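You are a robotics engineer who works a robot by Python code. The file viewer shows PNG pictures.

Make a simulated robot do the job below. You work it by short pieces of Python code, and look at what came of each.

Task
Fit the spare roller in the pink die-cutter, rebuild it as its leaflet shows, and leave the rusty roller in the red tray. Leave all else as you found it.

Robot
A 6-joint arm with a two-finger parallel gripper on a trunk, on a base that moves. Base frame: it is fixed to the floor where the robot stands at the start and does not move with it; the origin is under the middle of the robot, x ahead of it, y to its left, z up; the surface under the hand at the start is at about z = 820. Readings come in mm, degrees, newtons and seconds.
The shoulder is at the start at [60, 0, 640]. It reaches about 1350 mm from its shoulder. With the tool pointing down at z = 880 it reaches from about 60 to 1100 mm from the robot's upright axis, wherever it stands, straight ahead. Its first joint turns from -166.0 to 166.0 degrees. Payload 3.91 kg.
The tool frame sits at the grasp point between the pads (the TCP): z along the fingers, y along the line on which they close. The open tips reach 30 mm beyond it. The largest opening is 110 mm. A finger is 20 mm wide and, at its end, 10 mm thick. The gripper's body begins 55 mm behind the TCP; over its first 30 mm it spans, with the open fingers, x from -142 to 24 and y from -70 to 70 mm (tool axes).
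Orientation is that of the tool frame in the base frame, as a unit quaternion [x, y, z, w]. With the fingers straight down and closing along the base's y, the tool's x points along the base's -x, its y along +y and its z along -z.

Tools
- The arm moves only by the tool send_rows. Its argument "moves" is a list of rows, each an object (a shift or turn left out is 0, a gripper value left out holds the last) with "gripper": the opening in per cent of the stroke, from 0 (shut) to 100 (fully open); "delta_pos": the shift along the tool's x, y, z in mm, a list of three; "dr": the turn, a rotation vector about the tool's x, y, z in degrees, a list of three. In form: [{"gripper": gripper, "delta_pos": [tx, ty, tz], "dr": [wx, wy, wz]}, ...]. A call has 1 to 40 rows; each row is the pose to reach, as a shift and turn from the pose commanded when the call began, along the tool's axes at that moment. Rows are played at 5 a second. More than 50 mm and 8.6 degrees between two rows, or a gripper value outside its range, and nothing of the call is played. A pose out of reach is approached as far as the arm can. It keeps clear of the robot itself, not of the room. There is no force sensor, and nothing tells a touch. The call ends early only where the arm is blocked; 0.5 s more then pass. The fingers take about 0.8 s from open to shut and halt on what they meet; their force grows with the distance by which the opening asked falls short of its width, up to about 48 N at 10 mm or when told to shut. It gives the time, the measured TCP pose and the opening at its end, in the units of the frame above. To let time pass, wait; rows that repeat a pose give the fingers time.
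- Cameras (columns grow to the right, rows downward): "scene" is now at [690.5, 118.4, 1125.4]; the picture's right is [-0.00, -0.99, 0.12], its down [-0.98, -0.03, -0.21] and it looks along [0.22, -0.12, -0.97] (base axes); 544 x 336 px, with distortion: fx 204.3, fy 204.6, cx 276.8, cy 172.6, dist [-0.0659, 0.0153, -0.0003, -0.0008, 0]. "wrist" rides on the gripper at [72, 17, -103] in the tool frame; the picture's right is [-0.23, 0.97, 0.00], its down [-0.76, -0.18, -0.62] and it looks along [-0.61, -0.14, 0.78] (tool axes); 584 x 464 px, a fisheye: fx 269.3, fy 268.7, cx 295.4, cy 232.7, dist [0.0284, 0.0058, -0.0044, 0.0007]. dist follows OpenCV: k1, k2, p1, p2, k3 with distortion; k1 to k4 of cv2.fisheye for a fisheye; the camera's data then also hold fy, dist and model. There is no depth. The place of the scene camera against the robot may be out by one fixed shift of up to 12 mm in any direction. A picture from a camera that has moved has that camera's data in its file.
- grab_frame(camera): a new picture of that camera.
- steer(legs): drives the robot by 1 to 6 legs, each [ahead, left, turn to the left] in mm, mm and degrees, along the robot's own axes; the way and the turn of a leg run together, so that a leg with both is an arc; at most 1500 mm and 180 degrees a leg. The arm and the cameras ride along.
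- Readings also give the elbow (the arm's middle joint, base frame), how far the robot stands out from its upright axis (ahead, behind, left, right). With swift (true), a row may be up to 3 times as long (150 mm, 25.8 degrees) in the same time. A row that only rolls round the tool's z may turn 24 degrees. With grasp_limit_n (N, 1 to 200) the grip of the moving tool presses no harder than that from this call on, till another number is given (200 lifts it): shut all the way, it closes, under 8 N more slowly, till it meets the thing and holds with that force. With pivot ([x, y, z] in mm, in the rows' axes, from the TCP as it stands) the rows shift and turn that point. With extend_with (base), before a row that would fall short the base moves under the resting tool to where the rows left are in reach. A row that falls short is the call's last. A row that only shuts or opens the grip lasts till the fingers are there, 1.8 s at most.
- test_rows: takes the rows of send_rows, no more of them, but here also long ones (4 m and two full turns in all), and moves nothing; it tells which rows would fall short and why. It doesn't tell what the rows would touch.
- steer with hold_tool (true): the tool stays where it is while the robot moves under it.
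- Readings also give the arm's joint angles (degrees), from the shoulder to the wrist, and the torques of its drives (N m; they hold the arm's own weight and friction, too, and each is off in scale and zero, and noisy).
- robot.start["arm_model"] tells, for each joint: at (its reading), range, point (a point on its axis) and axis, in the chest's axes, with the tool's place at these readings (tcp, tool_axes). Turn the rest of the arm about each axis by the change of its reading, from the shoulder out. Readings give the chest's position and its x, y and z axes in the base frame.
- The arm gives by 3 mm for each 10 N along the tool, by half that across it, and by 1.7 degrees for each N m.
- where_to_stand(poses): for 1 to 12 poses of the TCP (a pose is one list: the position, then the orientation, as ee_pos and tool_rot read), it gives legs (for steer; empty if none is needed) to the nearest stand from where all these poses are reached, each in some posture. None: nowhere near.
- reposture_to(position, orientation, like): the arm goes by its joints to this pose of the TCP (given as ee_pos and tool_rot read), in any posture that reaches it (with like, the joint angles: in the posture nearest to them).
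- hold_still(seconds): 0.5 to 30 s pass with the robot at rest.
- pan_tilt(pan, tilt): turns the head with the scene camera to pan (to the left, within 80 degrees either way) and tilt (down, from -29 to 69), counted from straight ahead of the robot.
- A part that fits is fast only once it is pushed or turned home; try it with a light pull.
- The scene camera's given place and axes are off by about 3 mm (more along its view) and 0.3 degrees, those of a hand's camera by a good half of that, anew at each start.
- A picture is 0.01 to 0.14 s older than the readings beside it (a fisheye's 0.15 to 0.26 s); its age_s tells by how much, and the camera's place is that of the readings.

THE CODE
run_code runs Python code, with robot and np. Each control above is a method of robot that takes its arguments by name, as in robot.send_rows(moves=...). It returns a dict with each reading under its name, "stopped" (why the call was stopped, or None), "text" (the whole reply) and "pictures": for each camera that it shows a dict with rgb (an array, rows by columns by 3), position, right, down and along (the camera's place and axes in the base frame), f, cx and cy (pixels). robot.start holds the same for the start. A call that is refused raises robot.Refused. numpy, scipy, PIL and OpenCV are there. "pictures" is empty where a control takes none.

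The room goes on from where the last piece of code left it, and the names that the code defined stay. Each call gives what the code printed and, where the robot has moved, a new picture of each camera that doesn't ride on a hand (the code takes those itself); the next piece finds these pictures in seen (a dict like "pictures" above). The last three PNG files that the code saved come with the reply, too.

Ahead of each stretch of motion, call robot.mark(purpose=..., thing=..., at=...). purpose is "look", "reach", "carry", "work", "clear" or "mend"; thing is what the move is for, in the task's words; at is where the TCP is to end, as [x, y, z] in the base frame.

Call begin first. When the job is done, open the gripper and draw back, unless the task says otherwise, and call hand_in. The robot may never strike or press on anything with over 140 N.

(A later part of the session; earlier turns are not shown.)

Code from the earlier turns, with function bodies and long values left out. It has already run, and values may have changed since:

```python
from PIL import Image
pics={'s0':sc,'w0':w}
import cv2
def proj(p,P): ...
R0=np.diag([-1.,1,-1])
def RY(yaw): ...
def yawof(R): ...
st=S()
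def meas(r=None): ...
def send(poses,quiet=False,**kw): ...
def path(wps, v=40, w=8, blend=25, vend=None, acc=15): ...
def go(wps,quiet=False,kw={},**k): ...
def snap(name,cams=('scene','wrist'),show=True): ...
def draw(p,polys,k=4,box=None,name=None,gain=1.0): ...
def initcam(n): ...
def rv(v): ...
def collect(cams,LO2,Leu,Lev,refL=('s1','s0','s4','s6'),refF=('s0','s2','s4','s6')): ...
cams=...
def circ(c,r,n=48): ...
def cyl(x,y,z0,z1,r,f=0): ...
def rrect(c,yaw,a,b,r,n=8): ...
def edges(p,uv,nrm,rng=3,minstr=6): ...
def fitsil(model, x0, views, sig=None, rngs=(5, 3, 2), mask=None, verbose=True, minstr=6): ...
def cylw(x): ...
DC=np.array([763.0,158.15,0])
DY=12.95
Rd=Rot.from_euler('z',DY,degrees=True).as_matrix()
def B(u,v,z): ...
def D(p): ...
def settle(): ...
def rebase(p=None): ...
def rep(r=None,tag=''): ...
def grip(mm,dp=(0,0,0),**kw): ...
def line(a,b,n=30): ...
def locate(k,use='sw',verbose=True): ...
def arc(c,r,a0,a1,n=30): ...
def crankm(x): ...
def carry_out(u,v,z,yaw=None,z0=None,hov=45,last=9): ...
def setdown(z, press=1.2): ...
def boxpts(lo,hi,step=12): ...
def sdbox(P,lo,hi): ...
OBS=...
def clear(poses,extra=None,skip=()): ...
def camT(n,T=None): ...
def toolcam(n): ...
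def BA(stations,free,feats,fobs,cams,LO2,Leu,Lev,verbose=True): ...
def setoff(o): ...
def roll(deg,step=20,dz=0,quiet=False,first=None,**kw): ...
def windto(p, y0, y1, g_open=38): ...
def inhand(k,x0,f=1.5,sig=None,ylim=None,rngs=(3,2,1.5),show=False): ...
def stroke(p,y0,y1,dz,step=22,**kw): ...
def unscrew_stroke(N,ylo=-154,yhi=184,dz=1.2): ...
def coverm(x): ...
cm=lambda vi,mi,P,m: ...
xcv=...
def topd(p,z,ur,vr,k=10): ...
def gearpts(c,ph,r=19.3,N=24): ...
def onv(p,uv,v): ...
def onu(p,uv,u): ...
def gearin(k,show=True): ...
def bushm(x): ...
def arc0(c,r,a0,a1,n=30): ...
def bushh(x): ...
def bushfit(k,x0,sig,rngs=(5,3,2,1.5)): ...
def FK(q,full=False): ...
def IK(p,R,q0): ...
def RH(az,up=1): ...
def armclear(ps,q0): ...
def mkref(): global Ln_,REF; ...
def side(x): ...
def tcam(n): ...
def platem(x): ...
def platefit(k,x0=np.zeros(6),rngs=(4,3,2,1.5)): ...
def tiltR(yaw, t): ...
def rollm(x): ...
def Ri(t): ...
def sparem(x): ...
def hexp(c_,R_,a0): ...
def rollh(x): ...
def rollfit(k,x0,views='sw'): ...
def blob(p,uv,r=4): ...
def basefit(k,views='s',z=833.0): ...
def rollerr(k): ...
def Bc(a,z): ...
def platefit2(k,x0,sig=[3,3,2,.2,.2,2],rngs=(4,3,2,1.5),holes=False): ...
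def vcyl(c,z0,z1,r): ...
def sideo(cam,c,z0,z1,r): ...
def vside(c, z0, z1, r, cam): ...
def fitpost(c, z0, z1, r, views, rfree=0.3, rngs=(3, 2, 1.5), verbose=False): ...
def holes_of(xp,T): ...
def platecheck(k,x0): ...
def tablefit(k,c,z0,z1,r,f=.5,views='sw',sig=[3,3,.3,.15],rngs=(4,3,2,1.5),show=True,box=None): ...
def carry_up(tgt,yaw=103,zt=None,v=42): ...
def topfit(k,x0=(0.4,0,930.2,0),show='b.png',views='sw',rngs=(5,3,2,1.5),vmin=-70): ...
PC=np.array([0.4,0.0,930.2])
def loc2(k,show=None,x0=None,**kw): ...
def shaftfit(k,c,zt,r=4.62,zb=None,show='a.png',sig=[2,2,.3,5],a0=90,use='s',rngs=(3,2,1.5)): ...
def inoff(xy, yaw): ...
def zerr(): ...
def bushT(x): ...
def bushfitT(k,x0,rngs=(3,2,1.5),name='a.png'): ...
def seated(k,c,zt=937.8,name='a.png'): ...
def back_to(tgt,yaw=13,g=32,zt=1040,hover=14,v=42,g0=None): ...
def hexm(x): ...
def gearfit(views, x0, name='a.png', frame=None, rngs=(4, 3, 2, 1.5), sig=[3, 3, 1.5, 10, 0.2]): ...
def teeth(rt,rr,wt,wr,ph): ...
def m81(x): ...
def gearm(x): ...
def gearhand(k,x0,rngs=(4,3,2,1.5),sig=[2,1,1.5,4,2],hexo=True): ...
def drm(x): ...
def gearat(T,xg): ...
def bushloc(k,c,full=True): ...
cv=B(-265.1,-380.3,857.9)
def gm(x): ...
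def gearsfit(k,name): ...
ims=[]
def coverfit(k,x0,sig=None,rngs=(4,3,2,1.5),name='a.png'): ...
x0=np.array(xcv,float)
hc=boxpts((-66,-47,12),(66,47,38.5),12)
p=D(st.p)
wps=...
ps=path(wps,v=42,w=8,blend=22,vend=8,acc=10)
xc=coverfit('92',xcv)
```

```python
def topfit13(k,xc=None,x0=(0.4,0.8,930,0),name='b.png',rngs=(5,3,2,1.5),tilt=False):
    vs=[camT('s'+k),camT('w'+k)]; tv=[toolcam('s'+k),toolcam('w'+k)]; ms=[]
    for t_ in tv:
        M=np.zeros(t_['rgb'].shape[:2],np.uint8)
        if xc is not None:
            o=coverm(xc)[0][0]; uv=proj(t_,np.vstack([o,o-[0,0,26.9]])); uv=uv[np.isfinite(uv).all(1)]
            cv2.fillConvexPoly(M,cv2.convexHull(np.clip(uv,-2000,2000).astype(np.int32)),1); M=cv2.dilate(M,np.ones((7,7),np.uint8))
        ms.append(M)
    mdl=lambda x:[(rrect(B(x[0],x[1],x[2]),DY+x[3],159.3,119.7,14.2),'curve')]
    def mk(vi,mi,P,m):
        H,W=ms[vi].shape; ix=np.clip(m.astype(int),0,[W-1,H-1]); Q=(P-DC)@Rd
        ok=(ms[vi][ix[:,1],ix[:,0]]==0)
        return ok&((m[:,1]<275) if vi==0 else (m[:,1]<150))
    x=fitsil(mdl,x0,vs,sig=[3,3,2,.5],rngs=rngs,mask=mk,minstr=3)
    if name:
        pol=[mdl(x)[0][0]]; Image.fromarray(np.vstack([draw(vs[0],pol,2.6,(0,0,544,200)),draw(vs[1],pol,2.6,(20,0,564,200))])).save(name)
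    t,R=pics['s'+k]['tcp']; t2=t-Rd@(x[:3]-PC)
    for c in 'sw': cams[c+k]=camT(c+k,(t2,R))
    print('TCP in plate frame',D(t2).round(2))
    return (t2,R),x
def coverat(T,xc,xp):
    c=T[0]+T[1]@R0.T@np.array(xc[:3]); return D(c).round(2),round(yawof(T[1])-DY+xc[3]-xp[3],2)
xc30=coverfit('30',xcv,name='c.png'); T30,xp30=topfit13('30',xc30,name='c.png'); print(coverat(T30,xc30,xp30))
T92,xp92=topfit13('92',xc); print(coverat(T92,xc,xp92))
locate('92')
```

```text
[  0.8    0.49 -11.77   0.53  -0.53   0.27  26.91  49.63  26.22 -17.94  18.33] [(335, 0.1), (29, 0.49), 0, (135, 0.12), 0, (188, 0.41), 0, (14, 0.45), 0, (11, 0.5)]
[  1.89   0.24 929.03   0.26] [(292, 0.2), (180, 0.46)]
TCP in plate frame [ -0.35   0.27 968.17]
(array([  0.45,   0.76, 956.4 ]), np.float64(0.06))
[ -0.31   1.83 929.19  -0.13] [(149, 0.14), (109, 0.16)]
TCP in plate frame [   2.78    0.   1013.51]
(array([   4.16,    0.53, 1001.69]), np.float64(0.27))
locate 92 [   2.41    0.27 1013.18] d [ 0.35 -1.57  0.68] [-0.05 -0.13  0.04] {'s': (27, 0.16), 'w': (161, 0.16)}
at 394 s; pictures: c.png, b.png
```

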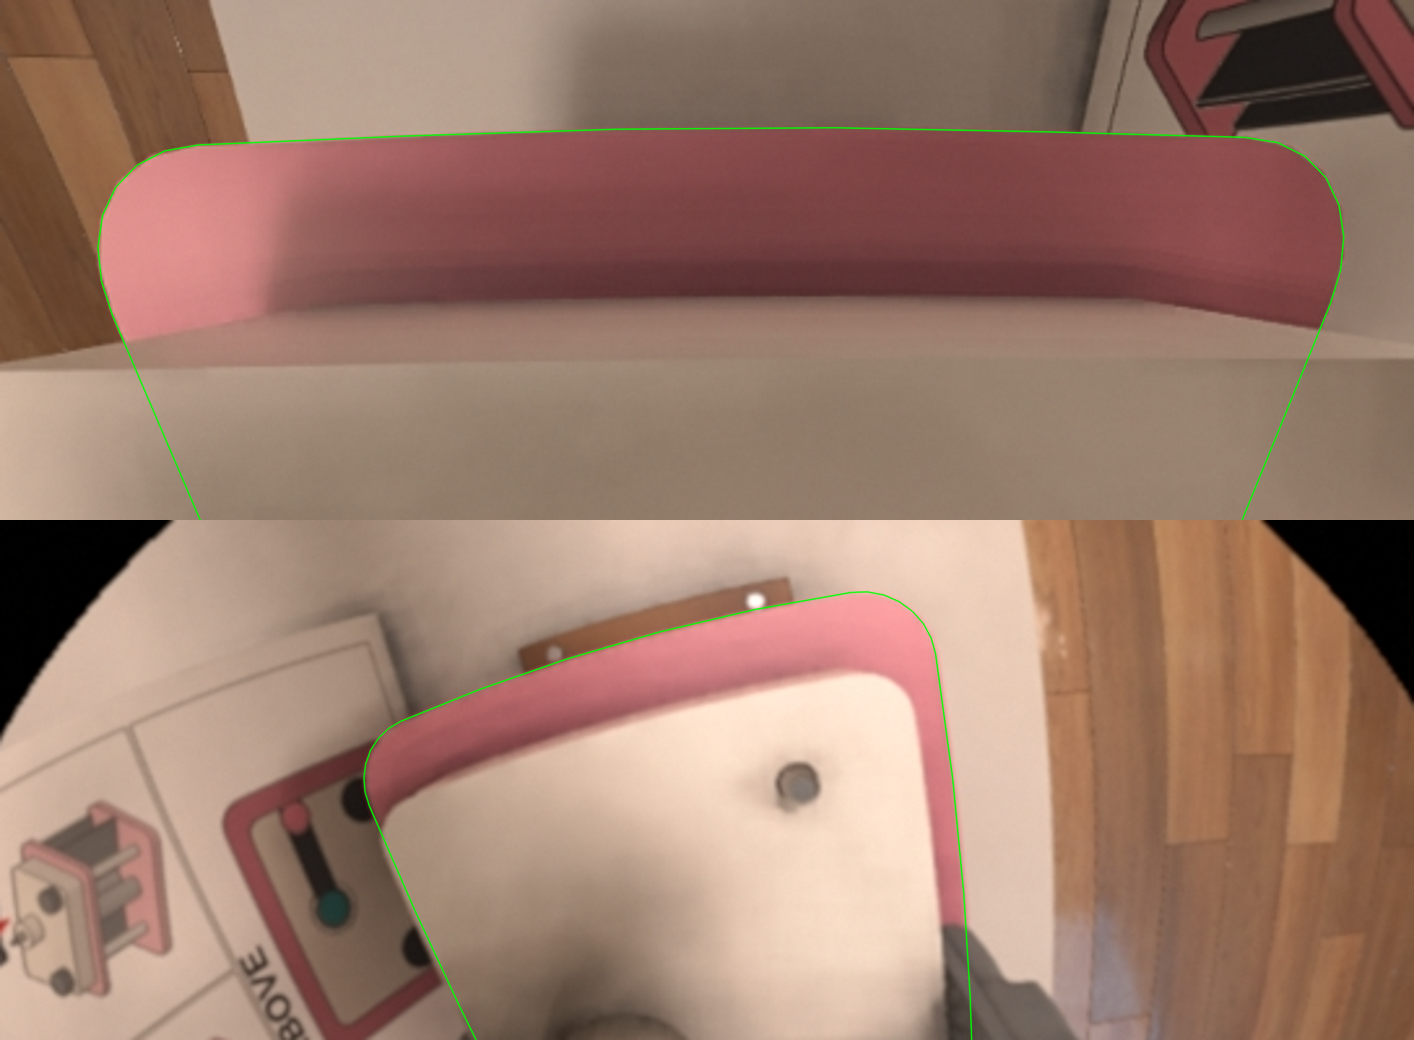

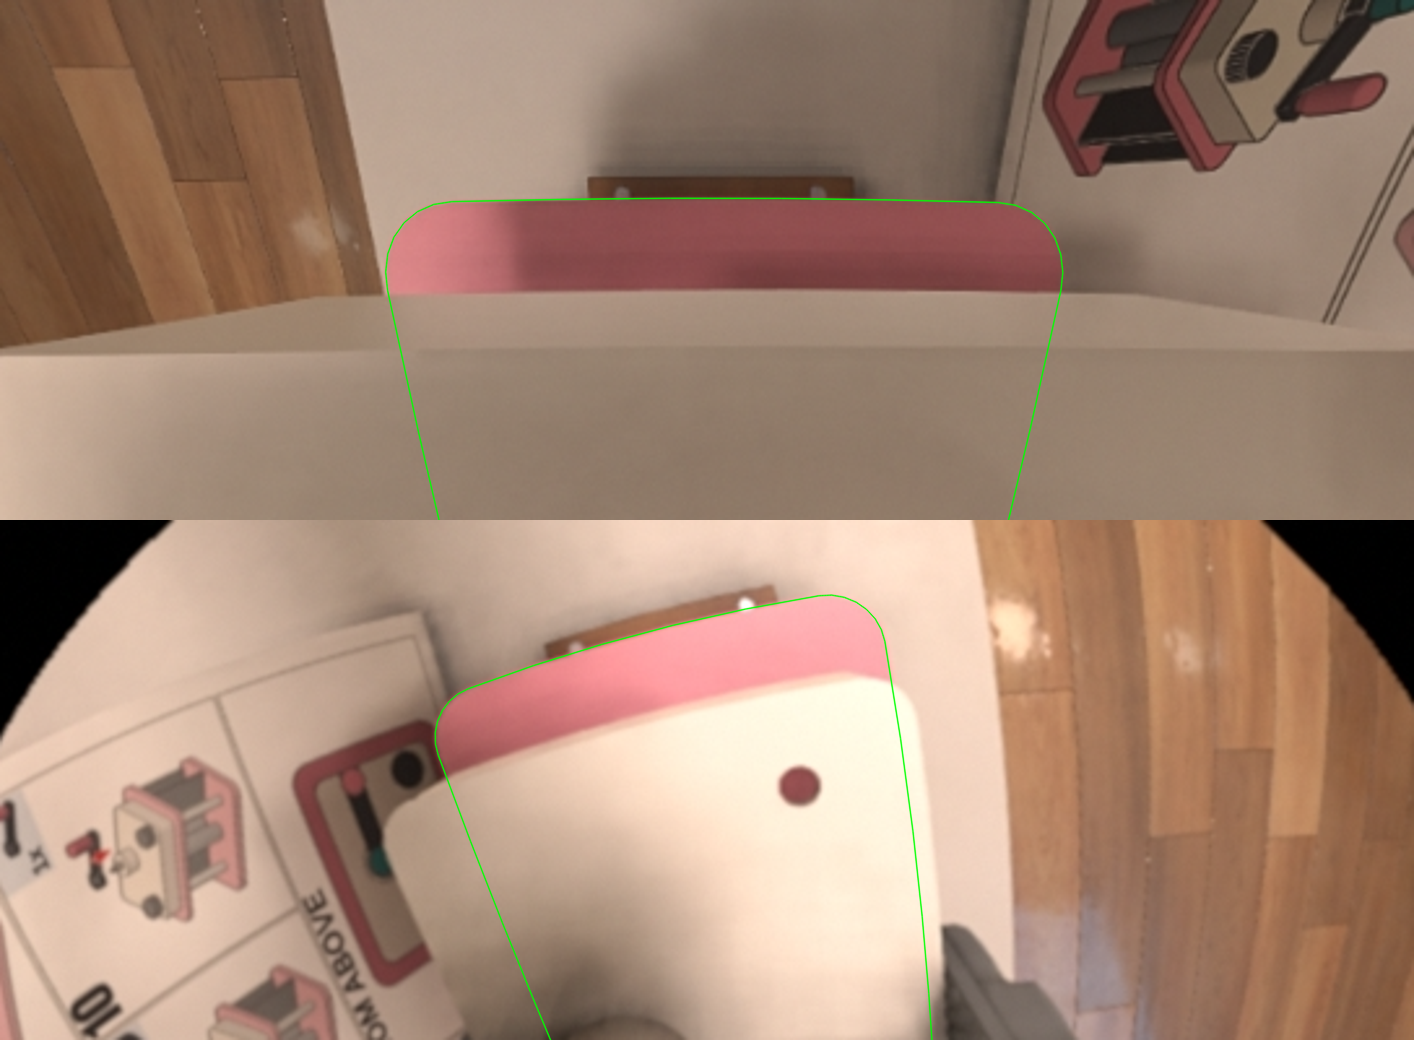

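```python
robot.mark(purpose='work',thing='cover',at=list(B(-1.1,0.2,968)))
rebase(T92[0]); p=st.p+Rd@np.array([-3.9,0.15,0]); R_=RY(12.8)
send([(p+[0,0,-z],R_,0) for z in(1.5,4,7.5,11)])
settle(); rep(); snap('93',show=False)
xc=coverfit('93',xc,name='c.png'); T93,xp=topfit13('93',xc,name=None); print(coverat(T93,xc,xp))
```

```text
t 395.2 uvz [  -2.9   -0.4 1001.1] err [-1.7 -0.6 -1.4] pure [-1.6 -0.2  1.4] yaw 12.9 rerr [0.2  0.25 0.06] open 93.4 q [-12.7, 11.6, 0.0, 83.4, 0.2, 84.9, -0.3] tq [-1.14, -36.87, -0.27, -21.3, 0.05, -0.15, 0.02] 
 t 395.7 uvz [  -2.9   -0.4 1001.2] err [-1.7 -0.6 -1.3] pure [-1.6 -0.2  1.5] yaw 12.9 rerr [0.2  0.25 0.06] open 93.4 q [-12.7, 11.5, 0.0, 83.4, 0.2, 84.9, -0.3] tq [-1.38, -36.03, 0.37, -21.7, -0.03, -0.03, -0.01] 
[  1.42   0.43 -11.81   0.23  -0.57   0.17  26.91  49.6   26.23 -17.95  18.32] [(332, 0.14), (29, 0.37), 0, (140, 0.1), 0, (186, 0.33), 0, (13, 0.24), 0, (15, 0.26)]
[  0.05   0.22 929.05  -0.18] [(186, 0.15), (107, 0.25)]
TCP in plate frame [  -2.52   -0.64 1002.35]
(array([ -1.14,  -0.16, 990.54]), np.float64(0.32))
at 396 s; pictures: scene, c.png
```

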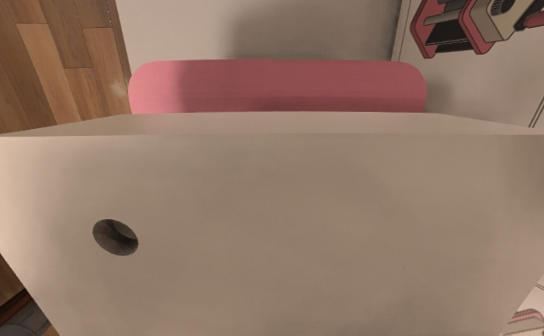

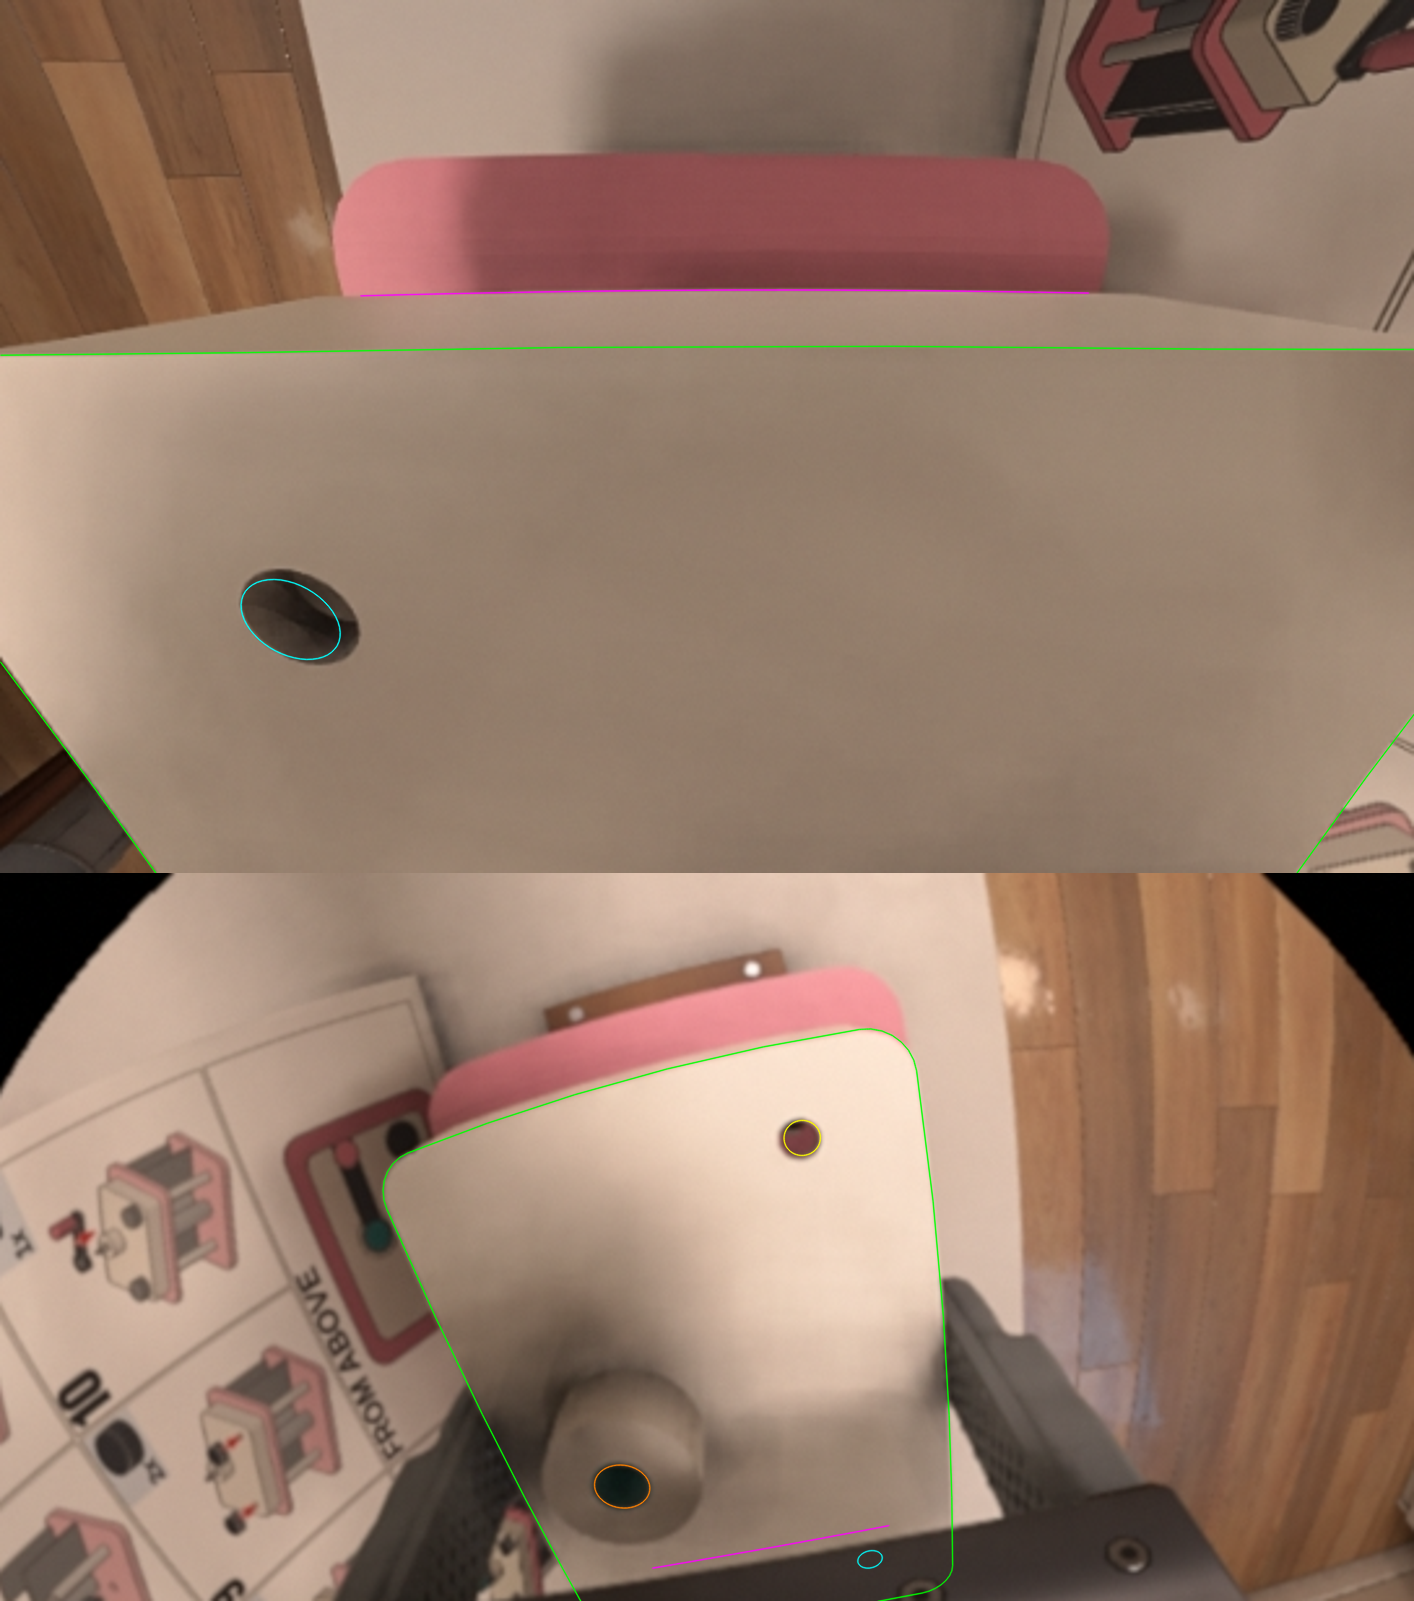

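```python
rebase(T93[0]); dzr=T93[0][2]-pics['s93']['tcp'][0][2]
p=st.p+Rd@np.array([1.2,0.8,0]); R_=RY(12.6)
send([(p+[0,0,-z],R_,0) for z in(0.6,2,4,6.5)])
print(zerr()+dzr)
if zerr()+dzr<2.2 and st.r['joint torques'][3]<-19.8:
    p=st.p.copy(); send([(p+[0,0,-z],st.R,0) for z in(3,7,10.5,13.3)])
settle(); rep(); snap('94',show=False)
xc=coverfit('94',xc,name='c.png'); T94,xp=topfit13('94',xc,name=None); print(coverat(T94,xc,xp))
```

```text
t 396.8 uvz [ -1.7   0.1 994.7] err [-0.4 -0.  -1.2] pure [-1.6 -0.4  1.5] yaw 12.4 rerr [ 0.2   0.25 -0.2 ] open 93.4 q [-12.7, 11.8, 0.0, 83.8, 0.1, 84.3, 0.3] tq [-1.37, -37.2, -0.55, -21.47, -0.11, -0.12, 0.01] 
0.0
 t 397.9 uvz [ -1.4  -0.8 982. ] err [-0.1 -1.  -0.6] pure [-1.3 -1.4  2.1] yaw 12.4 rerr [ 0.2   0.25 -0.2 ] open 93.4 q [-12.6, 11.7, 0.0, 85.3, 0.1, 82.9, 0.2] tq [-2.05, -36.07, -0.13, -22.15, 0.03, -0.04, 0.05] 
 t 398.5 uvz [ -1.1  -0.4 982.1] err [ 0.2 -0.6 -0.5] pure [-1.  -1.   2.2] yaw 12.4 rerr [ 0.1   0.13 -0.2 ] open 93.4 q [-12.6, 11.8, 0.0, 85.2, 0.1, 82.9, 0.2] tq [-1.16, -36.74, -0.55, -21.53, -0.13, 0.0, 0.04] 
[  1.4    0.44 -11.82   0.22  -0.57   0.19  26.91  49.62  26.22 -17.95  18.31] [(315, 0.13), (34, 0.37), 0, (140, 0.12), 0, (187, 0.28), 0, (14, 0.29), 0, (15, 0.48)]
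[  0.5    0.32 930.14  -0.12] [(233, 0.24), (167, 0.37)]
TCP in plate frame [ -1.22  -0.73 982.16]
(array([  0.16,  -0.28, 970.34]), np.float64(-0.21))
at 398 s; pictures: scene, c.png
```

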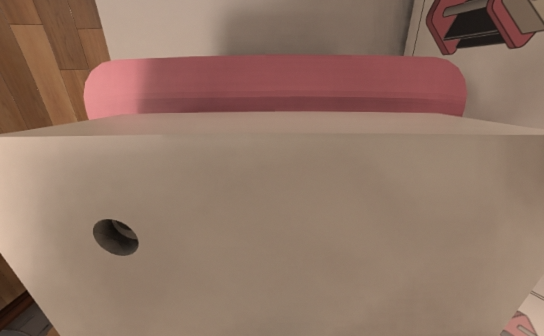

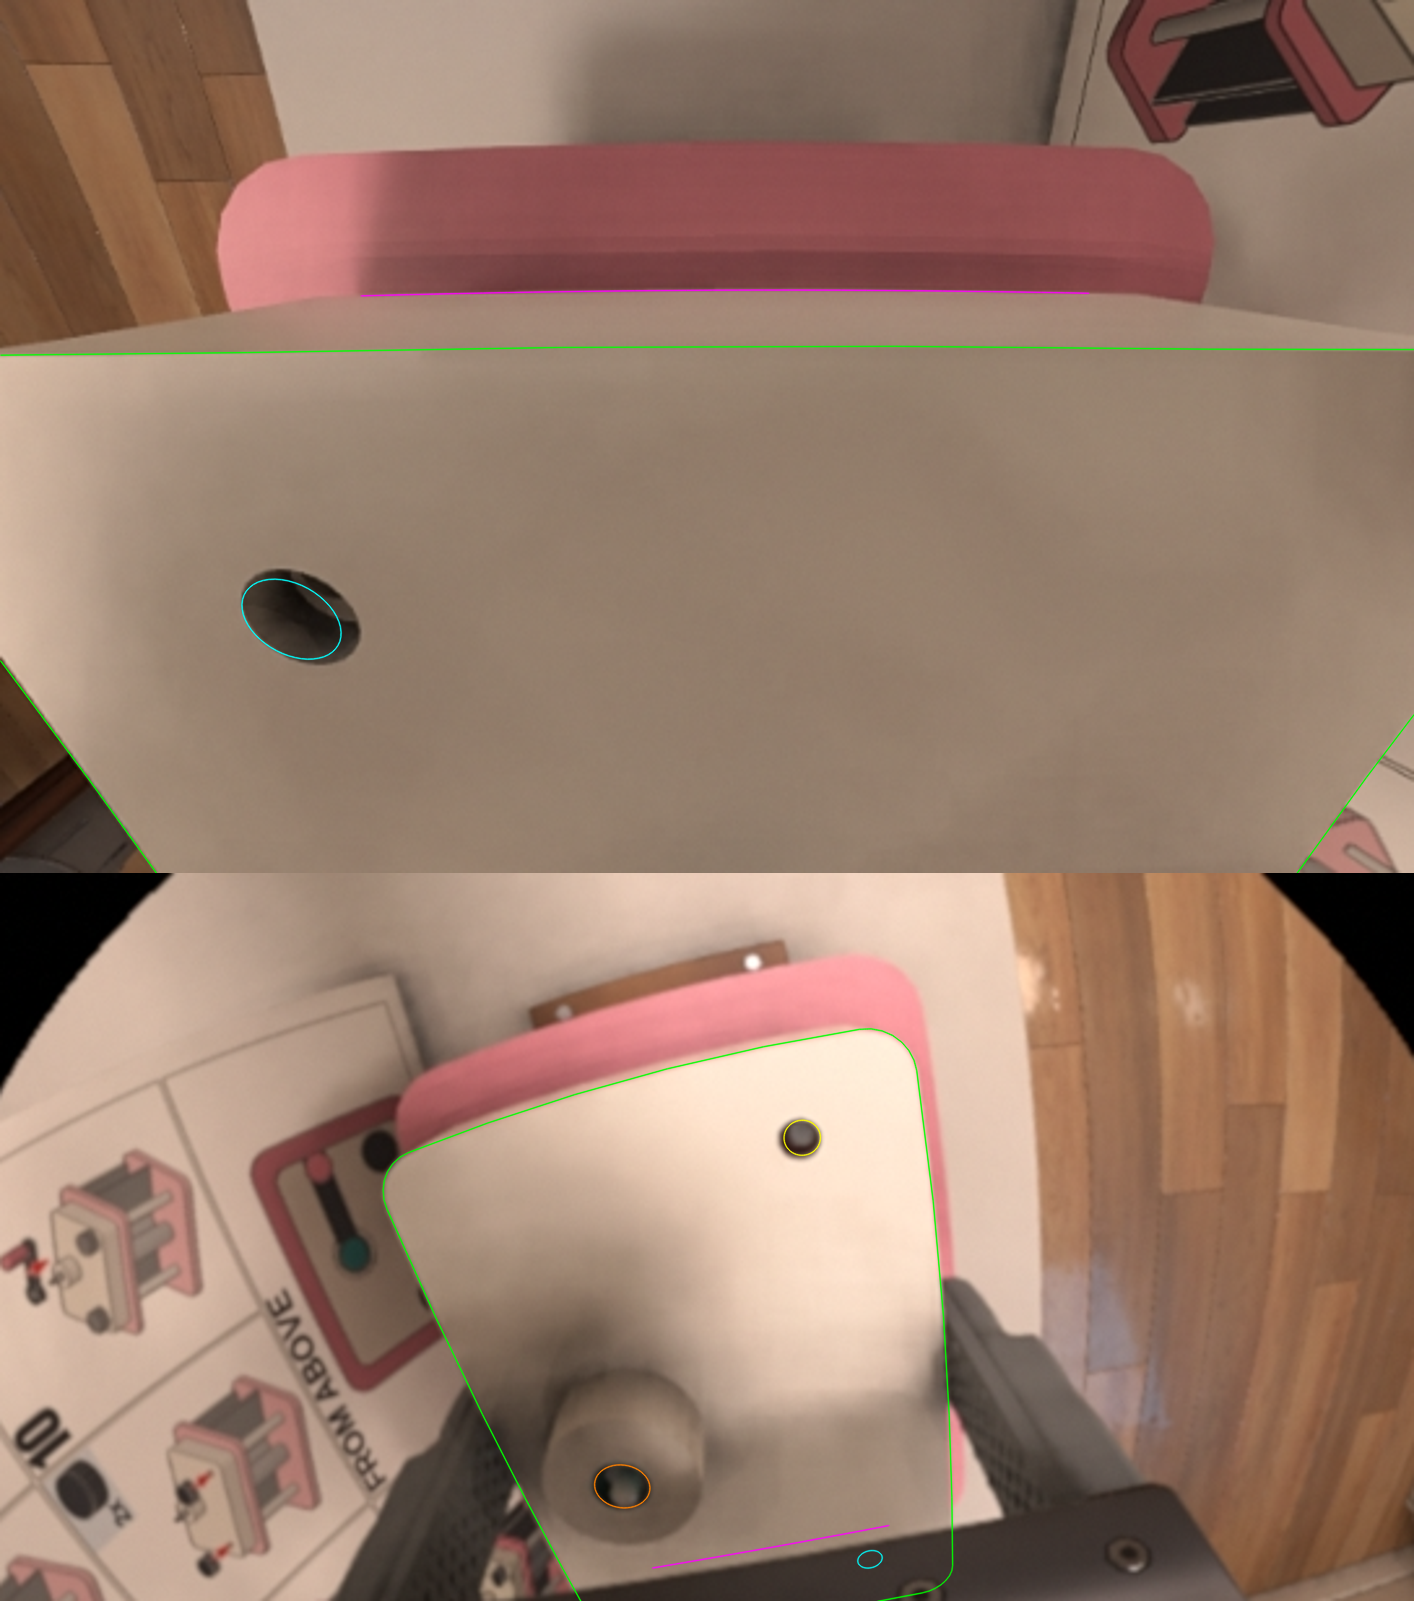

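```python
rebase(T94[0]); dzr=T94[0][2]-pics['s94']['tcp'][0][2]
p=st.p+Rd@np.array([0.25,0.7,0]); R_=RY(12.75)
send([(p+[0,0,-z],R_,0) for z in(0.8,2.5,4.5,7)])
print(zerr()+dzr)
if zerr()+dzr<2.2 and st.r['joint torques'][3]<-19.8:
    p=st.p.copy(); send([(p+[0,0,-z],st.R,0) for z in(3,5.5,7,8.3)])
settle(); rep(); snap('95',show=False)
xc=coverfit('95',xc,name='c.png'); T95,xp=topfit13('95',xc,name=None); print(coverat(T95,xc,xp))
```

```text
t 399.5 uvz [ -1.9   0.6 974. ] err [-0.9  0.6 -1.2] pure [-2.1 -0.7  1.1] yaw 12.5 rerr [ 0.2   0.25 -0.23] open 93.4 q [-12.7, 11.7, 0.0, 86.0, 0.2, 82.2, 0.1] tq [-0.56, -35.95, -0.37, -21.45, -0.4, -0.04, 0.13] 
-1.1000000000000227
 t 400.7 uvz [ -2.1   0.8 967.3] err [-1.1  0.9  0.4] pure [-2.2 -0.4  2.7] yaw 12.7 rerr [ 0.23  0.03 -0.01] open 93.4 q [-12.7, 11.7, 0.0, 86.8, 0.2, 81.3, -0.1] tq [-1.02, -34.14, -0.18, -19.11, -0.36, -0.14, 0.13] 
 t 401.2 uvz [ -2.1   0.7 967.3] err [-1.1  0.8  0.4] pure [-2.2 -0.5  2.7] yaw 12.7 rerr [ 0.23  0.03 -0.01] open 93.4 q [-12.7, 11.7, 0.0, 86.8, 0.2, 81.3, -0.1] tq [-1.5, -34.03, 0.24, -20.02, -0.34, -0.05, -0.05] 
[  1.39   0.48 -11.78   0.24  -0.59   0.25  26.91  49.63  26.22 -17.94  18.29] [(305, 0.12), (30, 0.42), 0, (125, 0.09), 0, (195, 0.38), 0, (15, 0.24), 0, (15, 0.55)]
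[  0.44   0.66 929.36  -0.17] [(299, 0.15), (178, 0.39)]
TCP in plate frame [ -2.13   0.07 968.14]
(array([ -0.73,   0.59, 956.36]), np.float64(0.21))
at 401 s; pictures: scene, c.png
```

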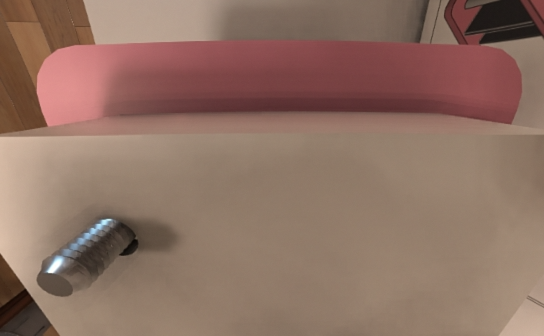

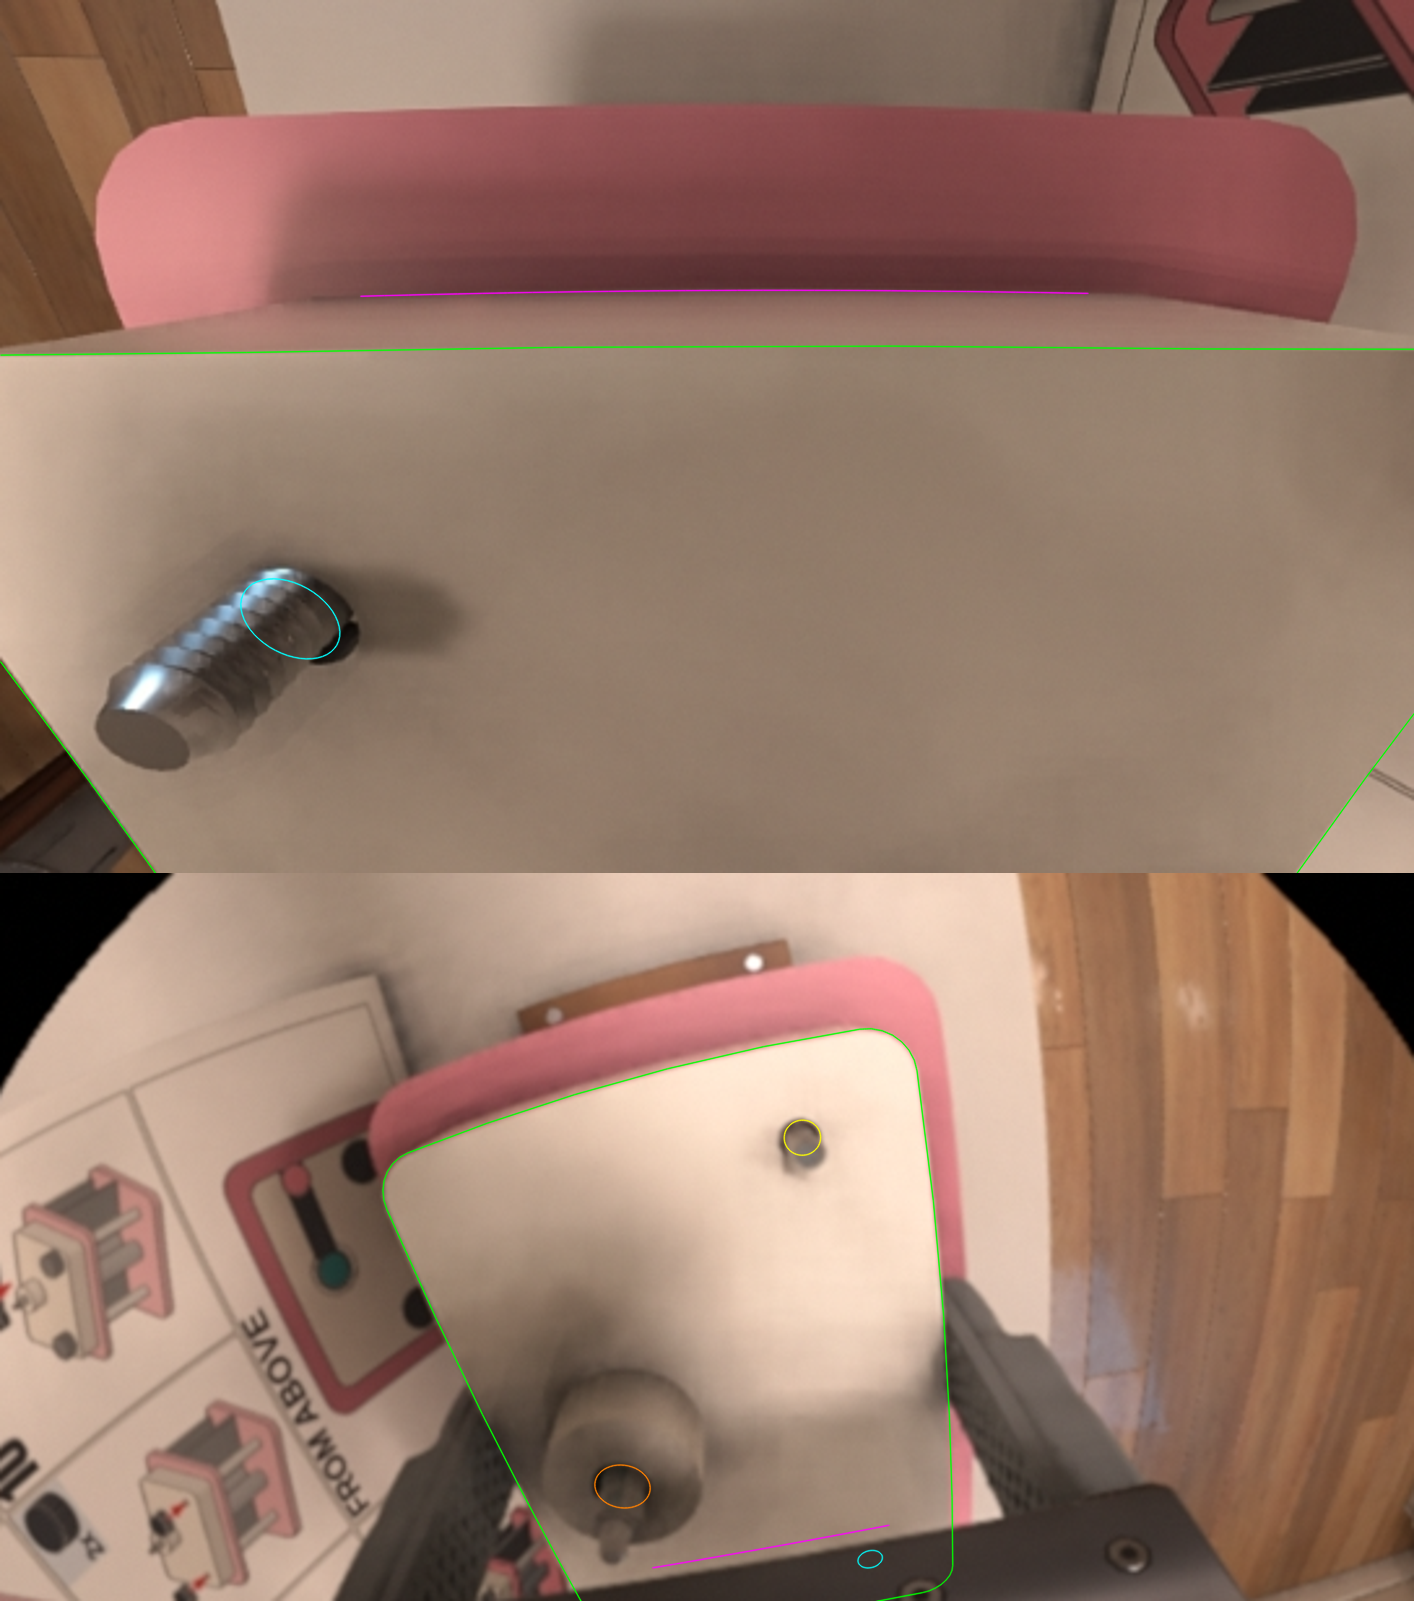

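```python
for i,l in enumerate(st.log[:92]):
    p=D(l[0])
    if abs(abs(p[0])-50)<5 and abs(p[1]-26)<5 and p[0]>0:
        r=l[3]; print(i,p.round(1),round(yawof(l[1])),round(l[2]*1.1),'|',D(np.array(r['ee_pos'])).round(1),r['opening'],r['joint angles'][-1],r['joint torques'][3],r['joint torques'][-1],r['clock'])
for k in ('70','81','86'):
    for c in 'sw': cams[c+k]=camT(c+k)
nN=tablefit('81',(-262.2,-184),820.4,833.5,13.55,f=1.5,show=False)
nF=tablefit('81',(-306.8,-183.4),820.4,833.5,13.55,f=1.5,views='w',sig=[3,3,.05,.1],show=False)
for k in ('70','81','91'):
    for c in 'sw': cams[c+k]=camT(c+k)
    tablefit(k,(-306.8,-183.4),820.4,833.5,13.55,f=1.5,views='w',sig=[3,3,.05,.1],show=False)
for k in pics:
    if k[0]=='s' and k[1:].isdigit() and 8<=int(k[1:])<=28: print(k,D(pics[k]['tcp'][0]).round(0),round(yawof(pics[k]['tcp'][1])),pics[k]['open'],end=' | ')
```

```text
18 [  49.6   25.8 1015. ] -150 42 | [  50.1   24.8 1011.7] 41.6 164.6 -20.99 -0.09 43.7
19 [ 50.   25.6 988.3] -150 37 | [ 50.   25.3 988.1] 36.7 164.6 -20.22 -0.05 46.0
20 [ 50.   25.6 988.3] -150 0 | [ 49.6  25.4 987.9] 25.5 164.6 -21.07 0.07 46.5
21 [ 50.   25.6 988.3] -130 0 | [ 51.   25.9 988.6] 25.2 144.7 -21.29 -0.04 47.7
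22 [ 50.   25.6 988.3] -70 0 | [ 51.3  25.6 988.7] 25.2 84.9 -20.14 0.1 49.2
23 [ 50.   25.6 989.5] 55 0 | [ 50.9  26.5 989.1] 24.9 -40.1 -21.71 0.07 50.8
24 [ 50.8  26.  990.6] -177 0 | [ 48.9  26.2 989.4] 25.5 -168.6 -24.54 0.1 52.6
25 [ 50.8  26.  993.6] -177 0 | [ 49.   26.1 989.5] 25.5 -168.6 -27.15 0.11 53.0
26 [ 50.   25.6 988.8] -177 38 | [ 49.   25.1 988.8] 38.1 -168.5 -20.78 0.02 53.9
27 [ 50.   25.6 988.8] -152 38 | [ 48.3  25.6 991.5] 38.1 167.0 -21.11 0.01 57.5
28 [ 50.   25.6 988.8] -152 0 | [ 48.6  26.  991. ] 26.7 166.5 -22.65 0.08 58.0
29 [ 50.   25.6 992.3] -177 0 | [ 48.6  25.9 990.8] 26.7 -168.7 -22.66 0.0 61.7
30 [ 50.   25.6 995.3] -177 0 | [ 49.   25.6 991. ] 26.7 -168.8 -28.42 0.01 62.2
31 [ 51.2  25.6 988.5] -177 38 | [ 48.9  25.6 988.9] 37.4 -168.3 -20.35 0.09 63.0
32 [ 51.2  25.6 988.5] -152 38 | [ 50.4  25.9 989.8] 37.4 166.8 -21.66 0.06 66.5
33 [ 51.2  25.6 988.5] -152 0 | [ 50.4  26.  990.1] 25.5 166.8 -21.48 -0.09 67.1
34 [ 50.6  25.6 994.1] -177 0 | [ 50.5  27.1 991. ] 25.5 -168.3 -27.31 0.02 70.8
35 [ 50.8  25.6 989.8] -177 38 | [ 48.6  25.  990.4] 38.3 -168.3 -20.58 0.06 71.7
36 [ 50.8  25.6 989.8] -152 38 | [ 51.4  25.5 990.6] 38.3 166.9 -21.5 -0.02 75.2
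37 [ 50.8  25.6 989.8] -152 0 | [ 51.   25.8 990.8] 26.6 166.6 -21.26 -0.02 75.8
38 [ 50.5  25.6 994.6] -177 0 | [ 50.5  25.4 990.7] 26.6 -168.2 -26.55 0.01 79.5
39 [ 50.8  25.6 989.5] -177 38 | [ 49.6  27.1 990.1] 37.3 -168.2 -20.67 0.06 80.3
40 [ 50.8  25.6 989.5] -152 38 | [ 51.7  26.8 989. ] 37.3 166.8 -21.47 0.01 83.8
41 [ 50.8  25.6 989.5] -152 0 | [ 51.3  27.2 989.2] 26.0 166.7 -20.68 -0.05 84.4
42 [ 50.5  25.6 993. ] -177 0 | [ 50.6  26.4 993.3] 26.0 -168.3 -21.14 0.02 88.2
43 [  50.5   25.6 1028. ] -177 0 | [  49.8   26.5 1028.1] 26.0 -168.2 -21.29 0.08 89.4
[-261.63 -185.23    0.27   13.54] [(119, 0.24), (51, 0.2)]
[-306.93 -183.89   -0.     13.56] [(76, 0.18)]
[-308.42 -182.78   -0.     13.48] [(66, 0.13)]
[-306.93 -183.89   -0.     13.56] [(76, 0.18)]
[-307.39 -182.86    0.     13.55] [(57, 0.1)]
s8 [  -0.  -21. 1017.] 13 27.3 | s9 [  -1.  -18. 1016.] 13 18.9 | s10 [   1.  -19. 1053.] 13 18.9 | s11 [-264. -235.  863.] 13 18.9 | s12 [-262. -231.  851.] 13 18.9 | s13 [-264. -233.  851.] 13 35.7 | s14 [ -24.  -16. 1033.] 13 29.8 | s15 [ -24.  -16. 1033.] 13 29.8 | s16 [ -24.  -17. 1004.] 13 14.5 | s17 [ -23.  -19. 1045.] 13 14.5 | s18 [-277. -284.  923.] 13 35.6 | s19 [  50.   25. 1012.] -150 41.6 | s20 [ 50.  25. 988.] -150 25.5 | s21 [ 51.  26. 989.] -70 25.2 | s22 [ 51.  27. 989.] 55 24.9 | s23 [ 49.  26. 989.] -177 25.5 | s24 [ 49.  26. 991.] -177 26.7 | s25 [ 51.  26. 993.] -177 26.0 | s26 [  50.   26. 1028.] -177 26.0 | s27 [ -50.   24. 1005.] -155 37.8 | s28 [-50.  25. 995.] -176 25.5 |
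at 401 s; pictures: none, as the robot has not moved
```

```python
OBS['cov']=((-66,-47,930),(66,47,957)); OBS['boss']=((-14,-32,950),(14,-4,975))
robot.mark(purpose='clear',thing='cover',at=list(B(-1,0,1010)))
p=st.p+Rd@np.array([0.9,0,1.2])
send([(p,st.R,0),(p,st.R,100)])
setoff((-3.6,0.3,1.2))
nf=B(-307.2,-183.5,851.8); p=D(st.p)
wps=[(B(p[0],p[1],1015),None,None),(B(-130,-10,1025),13,100),(B(-275,-90,985),13,60),(nf+[0,0,60],13,39),(nf,13,39)]
ps=path(wps,v=44,w=8,blend=25,vend=7,acc=14)
print(len(ps),clear(ps[2:-2]),armclear(ps,st.r['joint angles']))
robot.mark(purpose='reach',thing='nut',at=list(nf))
send(ps); snap('96')
print(D(meas()[0])-D(nf))
```

```text
t 401.9 uvz [ -0.8   0.5 966.8] err [-0.7  0.6 -1.3] pure [-1.8 -0.7  1. ] yaw 12.7 rerr [ 0.22  0.14 -0.01] open 109.8 q [-12.7, 11.8, 0.0, 86.6, 0.2, 81.3, -0.1] tq [-1.81, -36.48, 0.25, -21.49, -0.07, 0.03, 0.0] 
16 [(('fing', 'table'), 22), (('fing', 'boss'), 29), (('fing', 'cov'), 31), (('fing', 'rodN'), 32), (('fing', 'shaft'), 39), (('head', 'shaft'), 44)] ({}, array([-13., -14.,   0.,  83.,  -0.,  67., -24.]), array([ 11.,  12.,   0., 124.,   0.,  86.,   0.]))
 t 406.0 uvz [-305.8 -184.6  851.2] err [ 1.4 -1.1 -0.6] pure [-2.2 -0.8  0.6] yaw 12.9 rerr [ 0.    0.   -0.14] open 38.7 q [11.4, -11.1, 0.0, 124.2, 0.1, 66.6, -24.2] tq [-1.7, -12.17, -0.53, -20.62, -0.06, -0.06, -0.02] 
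[ 1.35 -1.1  -0.6 ]
at 406 s; pictures: scene, s.png, w.png
```

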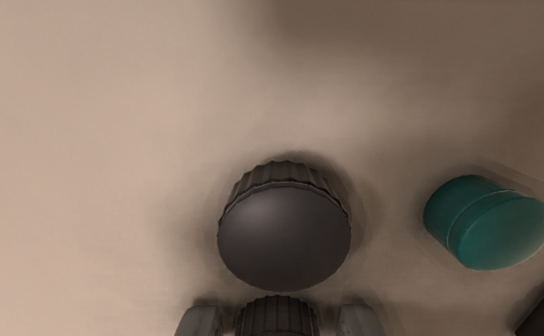

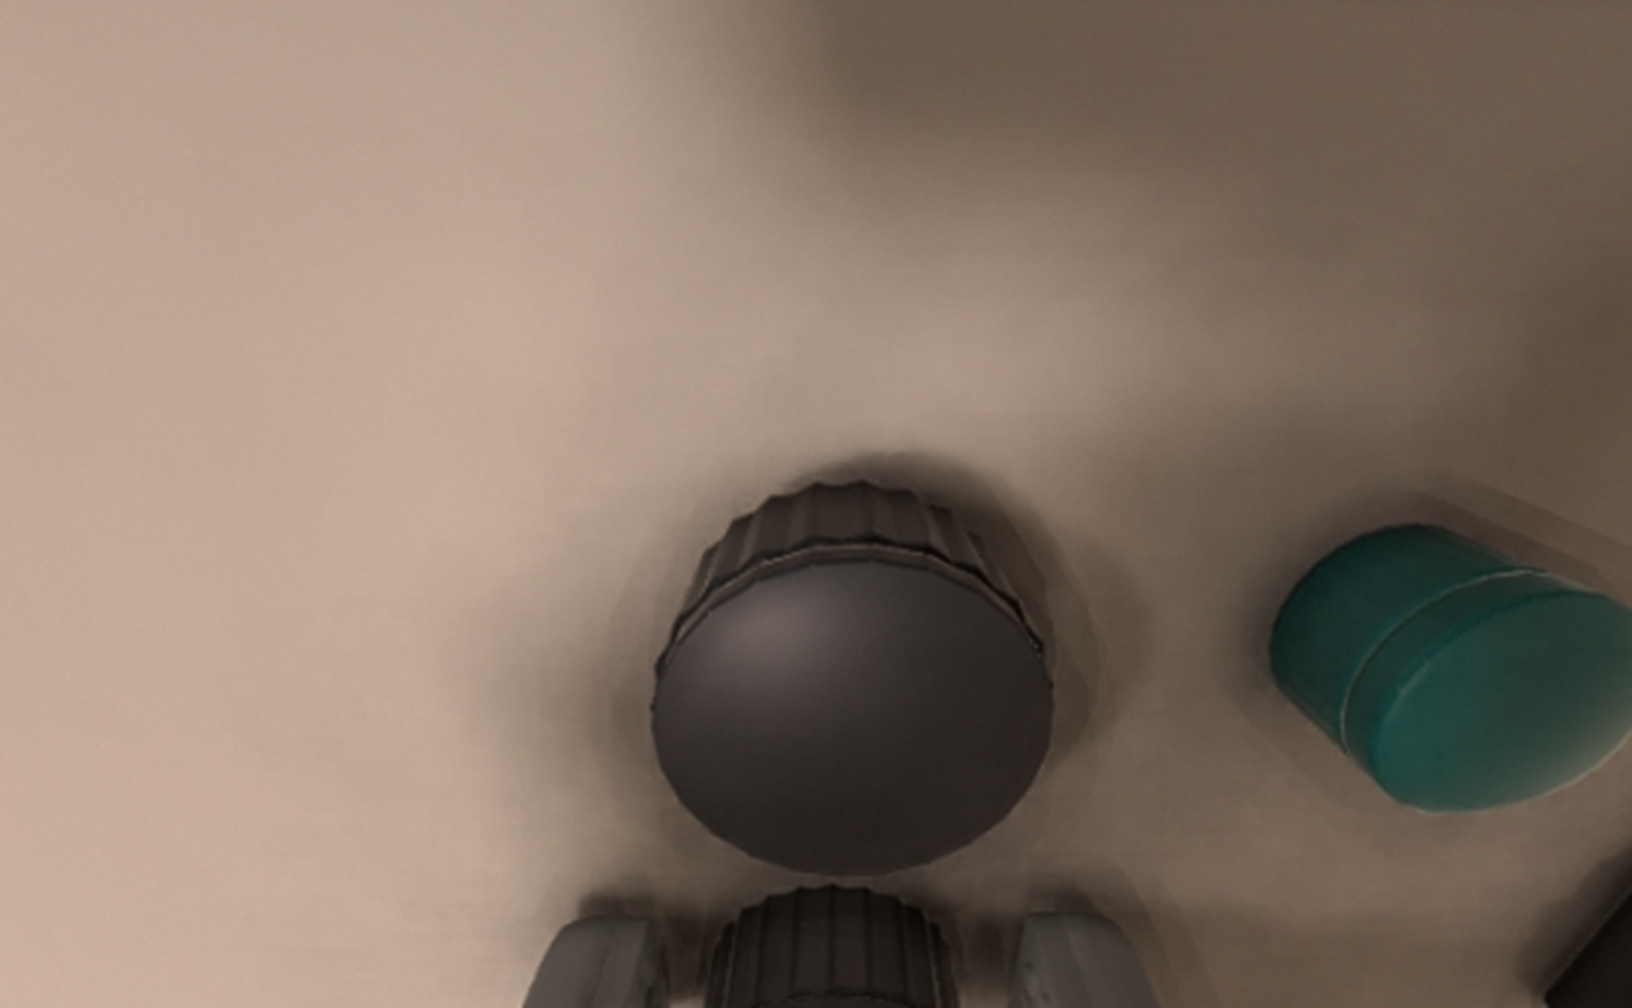

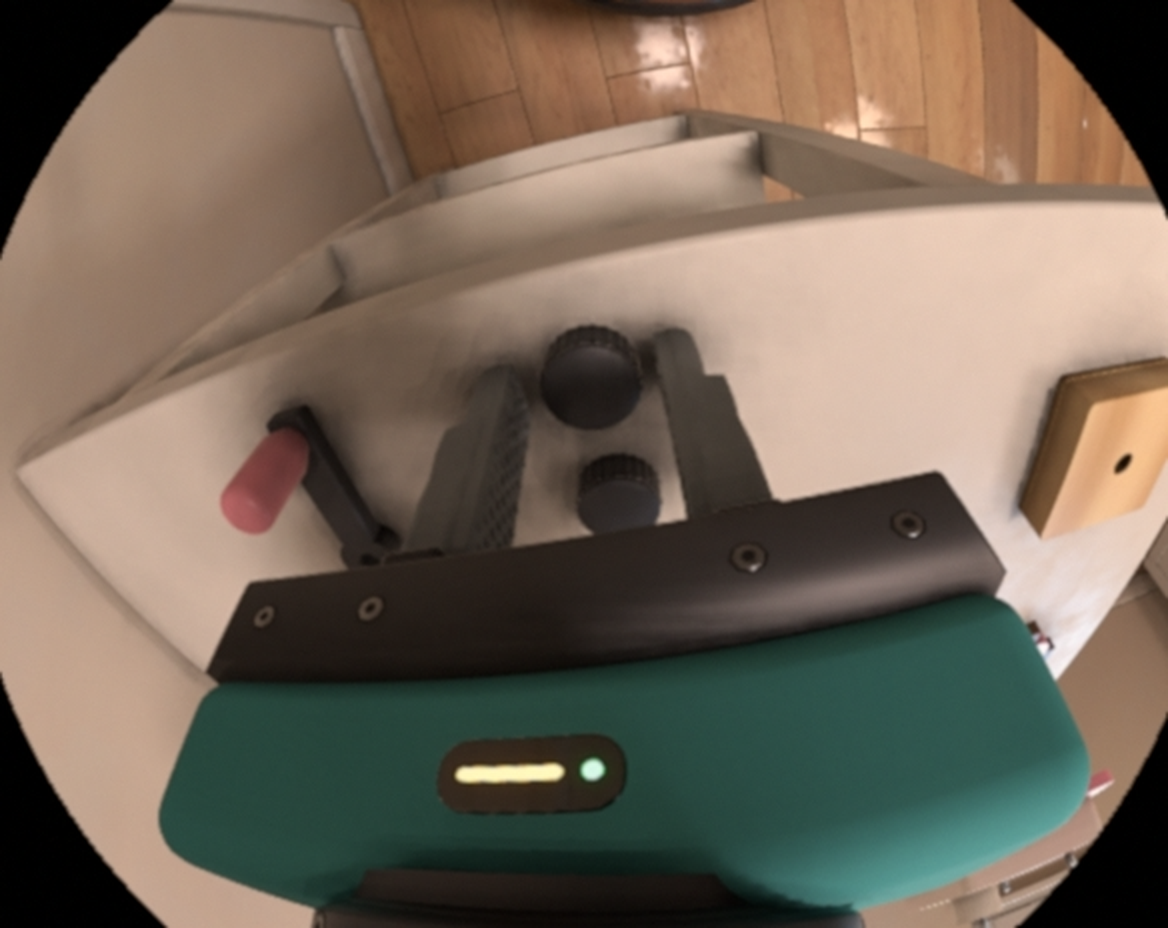

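```python
snap('96',show=False)
xn=inhand('96',[-1.4,1,-30.9,13.1,13.55],sig=[3,3,1,.1,.1],show=True)
```

```text
[ -1.73   1.04 -31.71  13.09  13.52] [(37, 0.28), (54, 0.14)]
at 406 s; pictures: a.png
```

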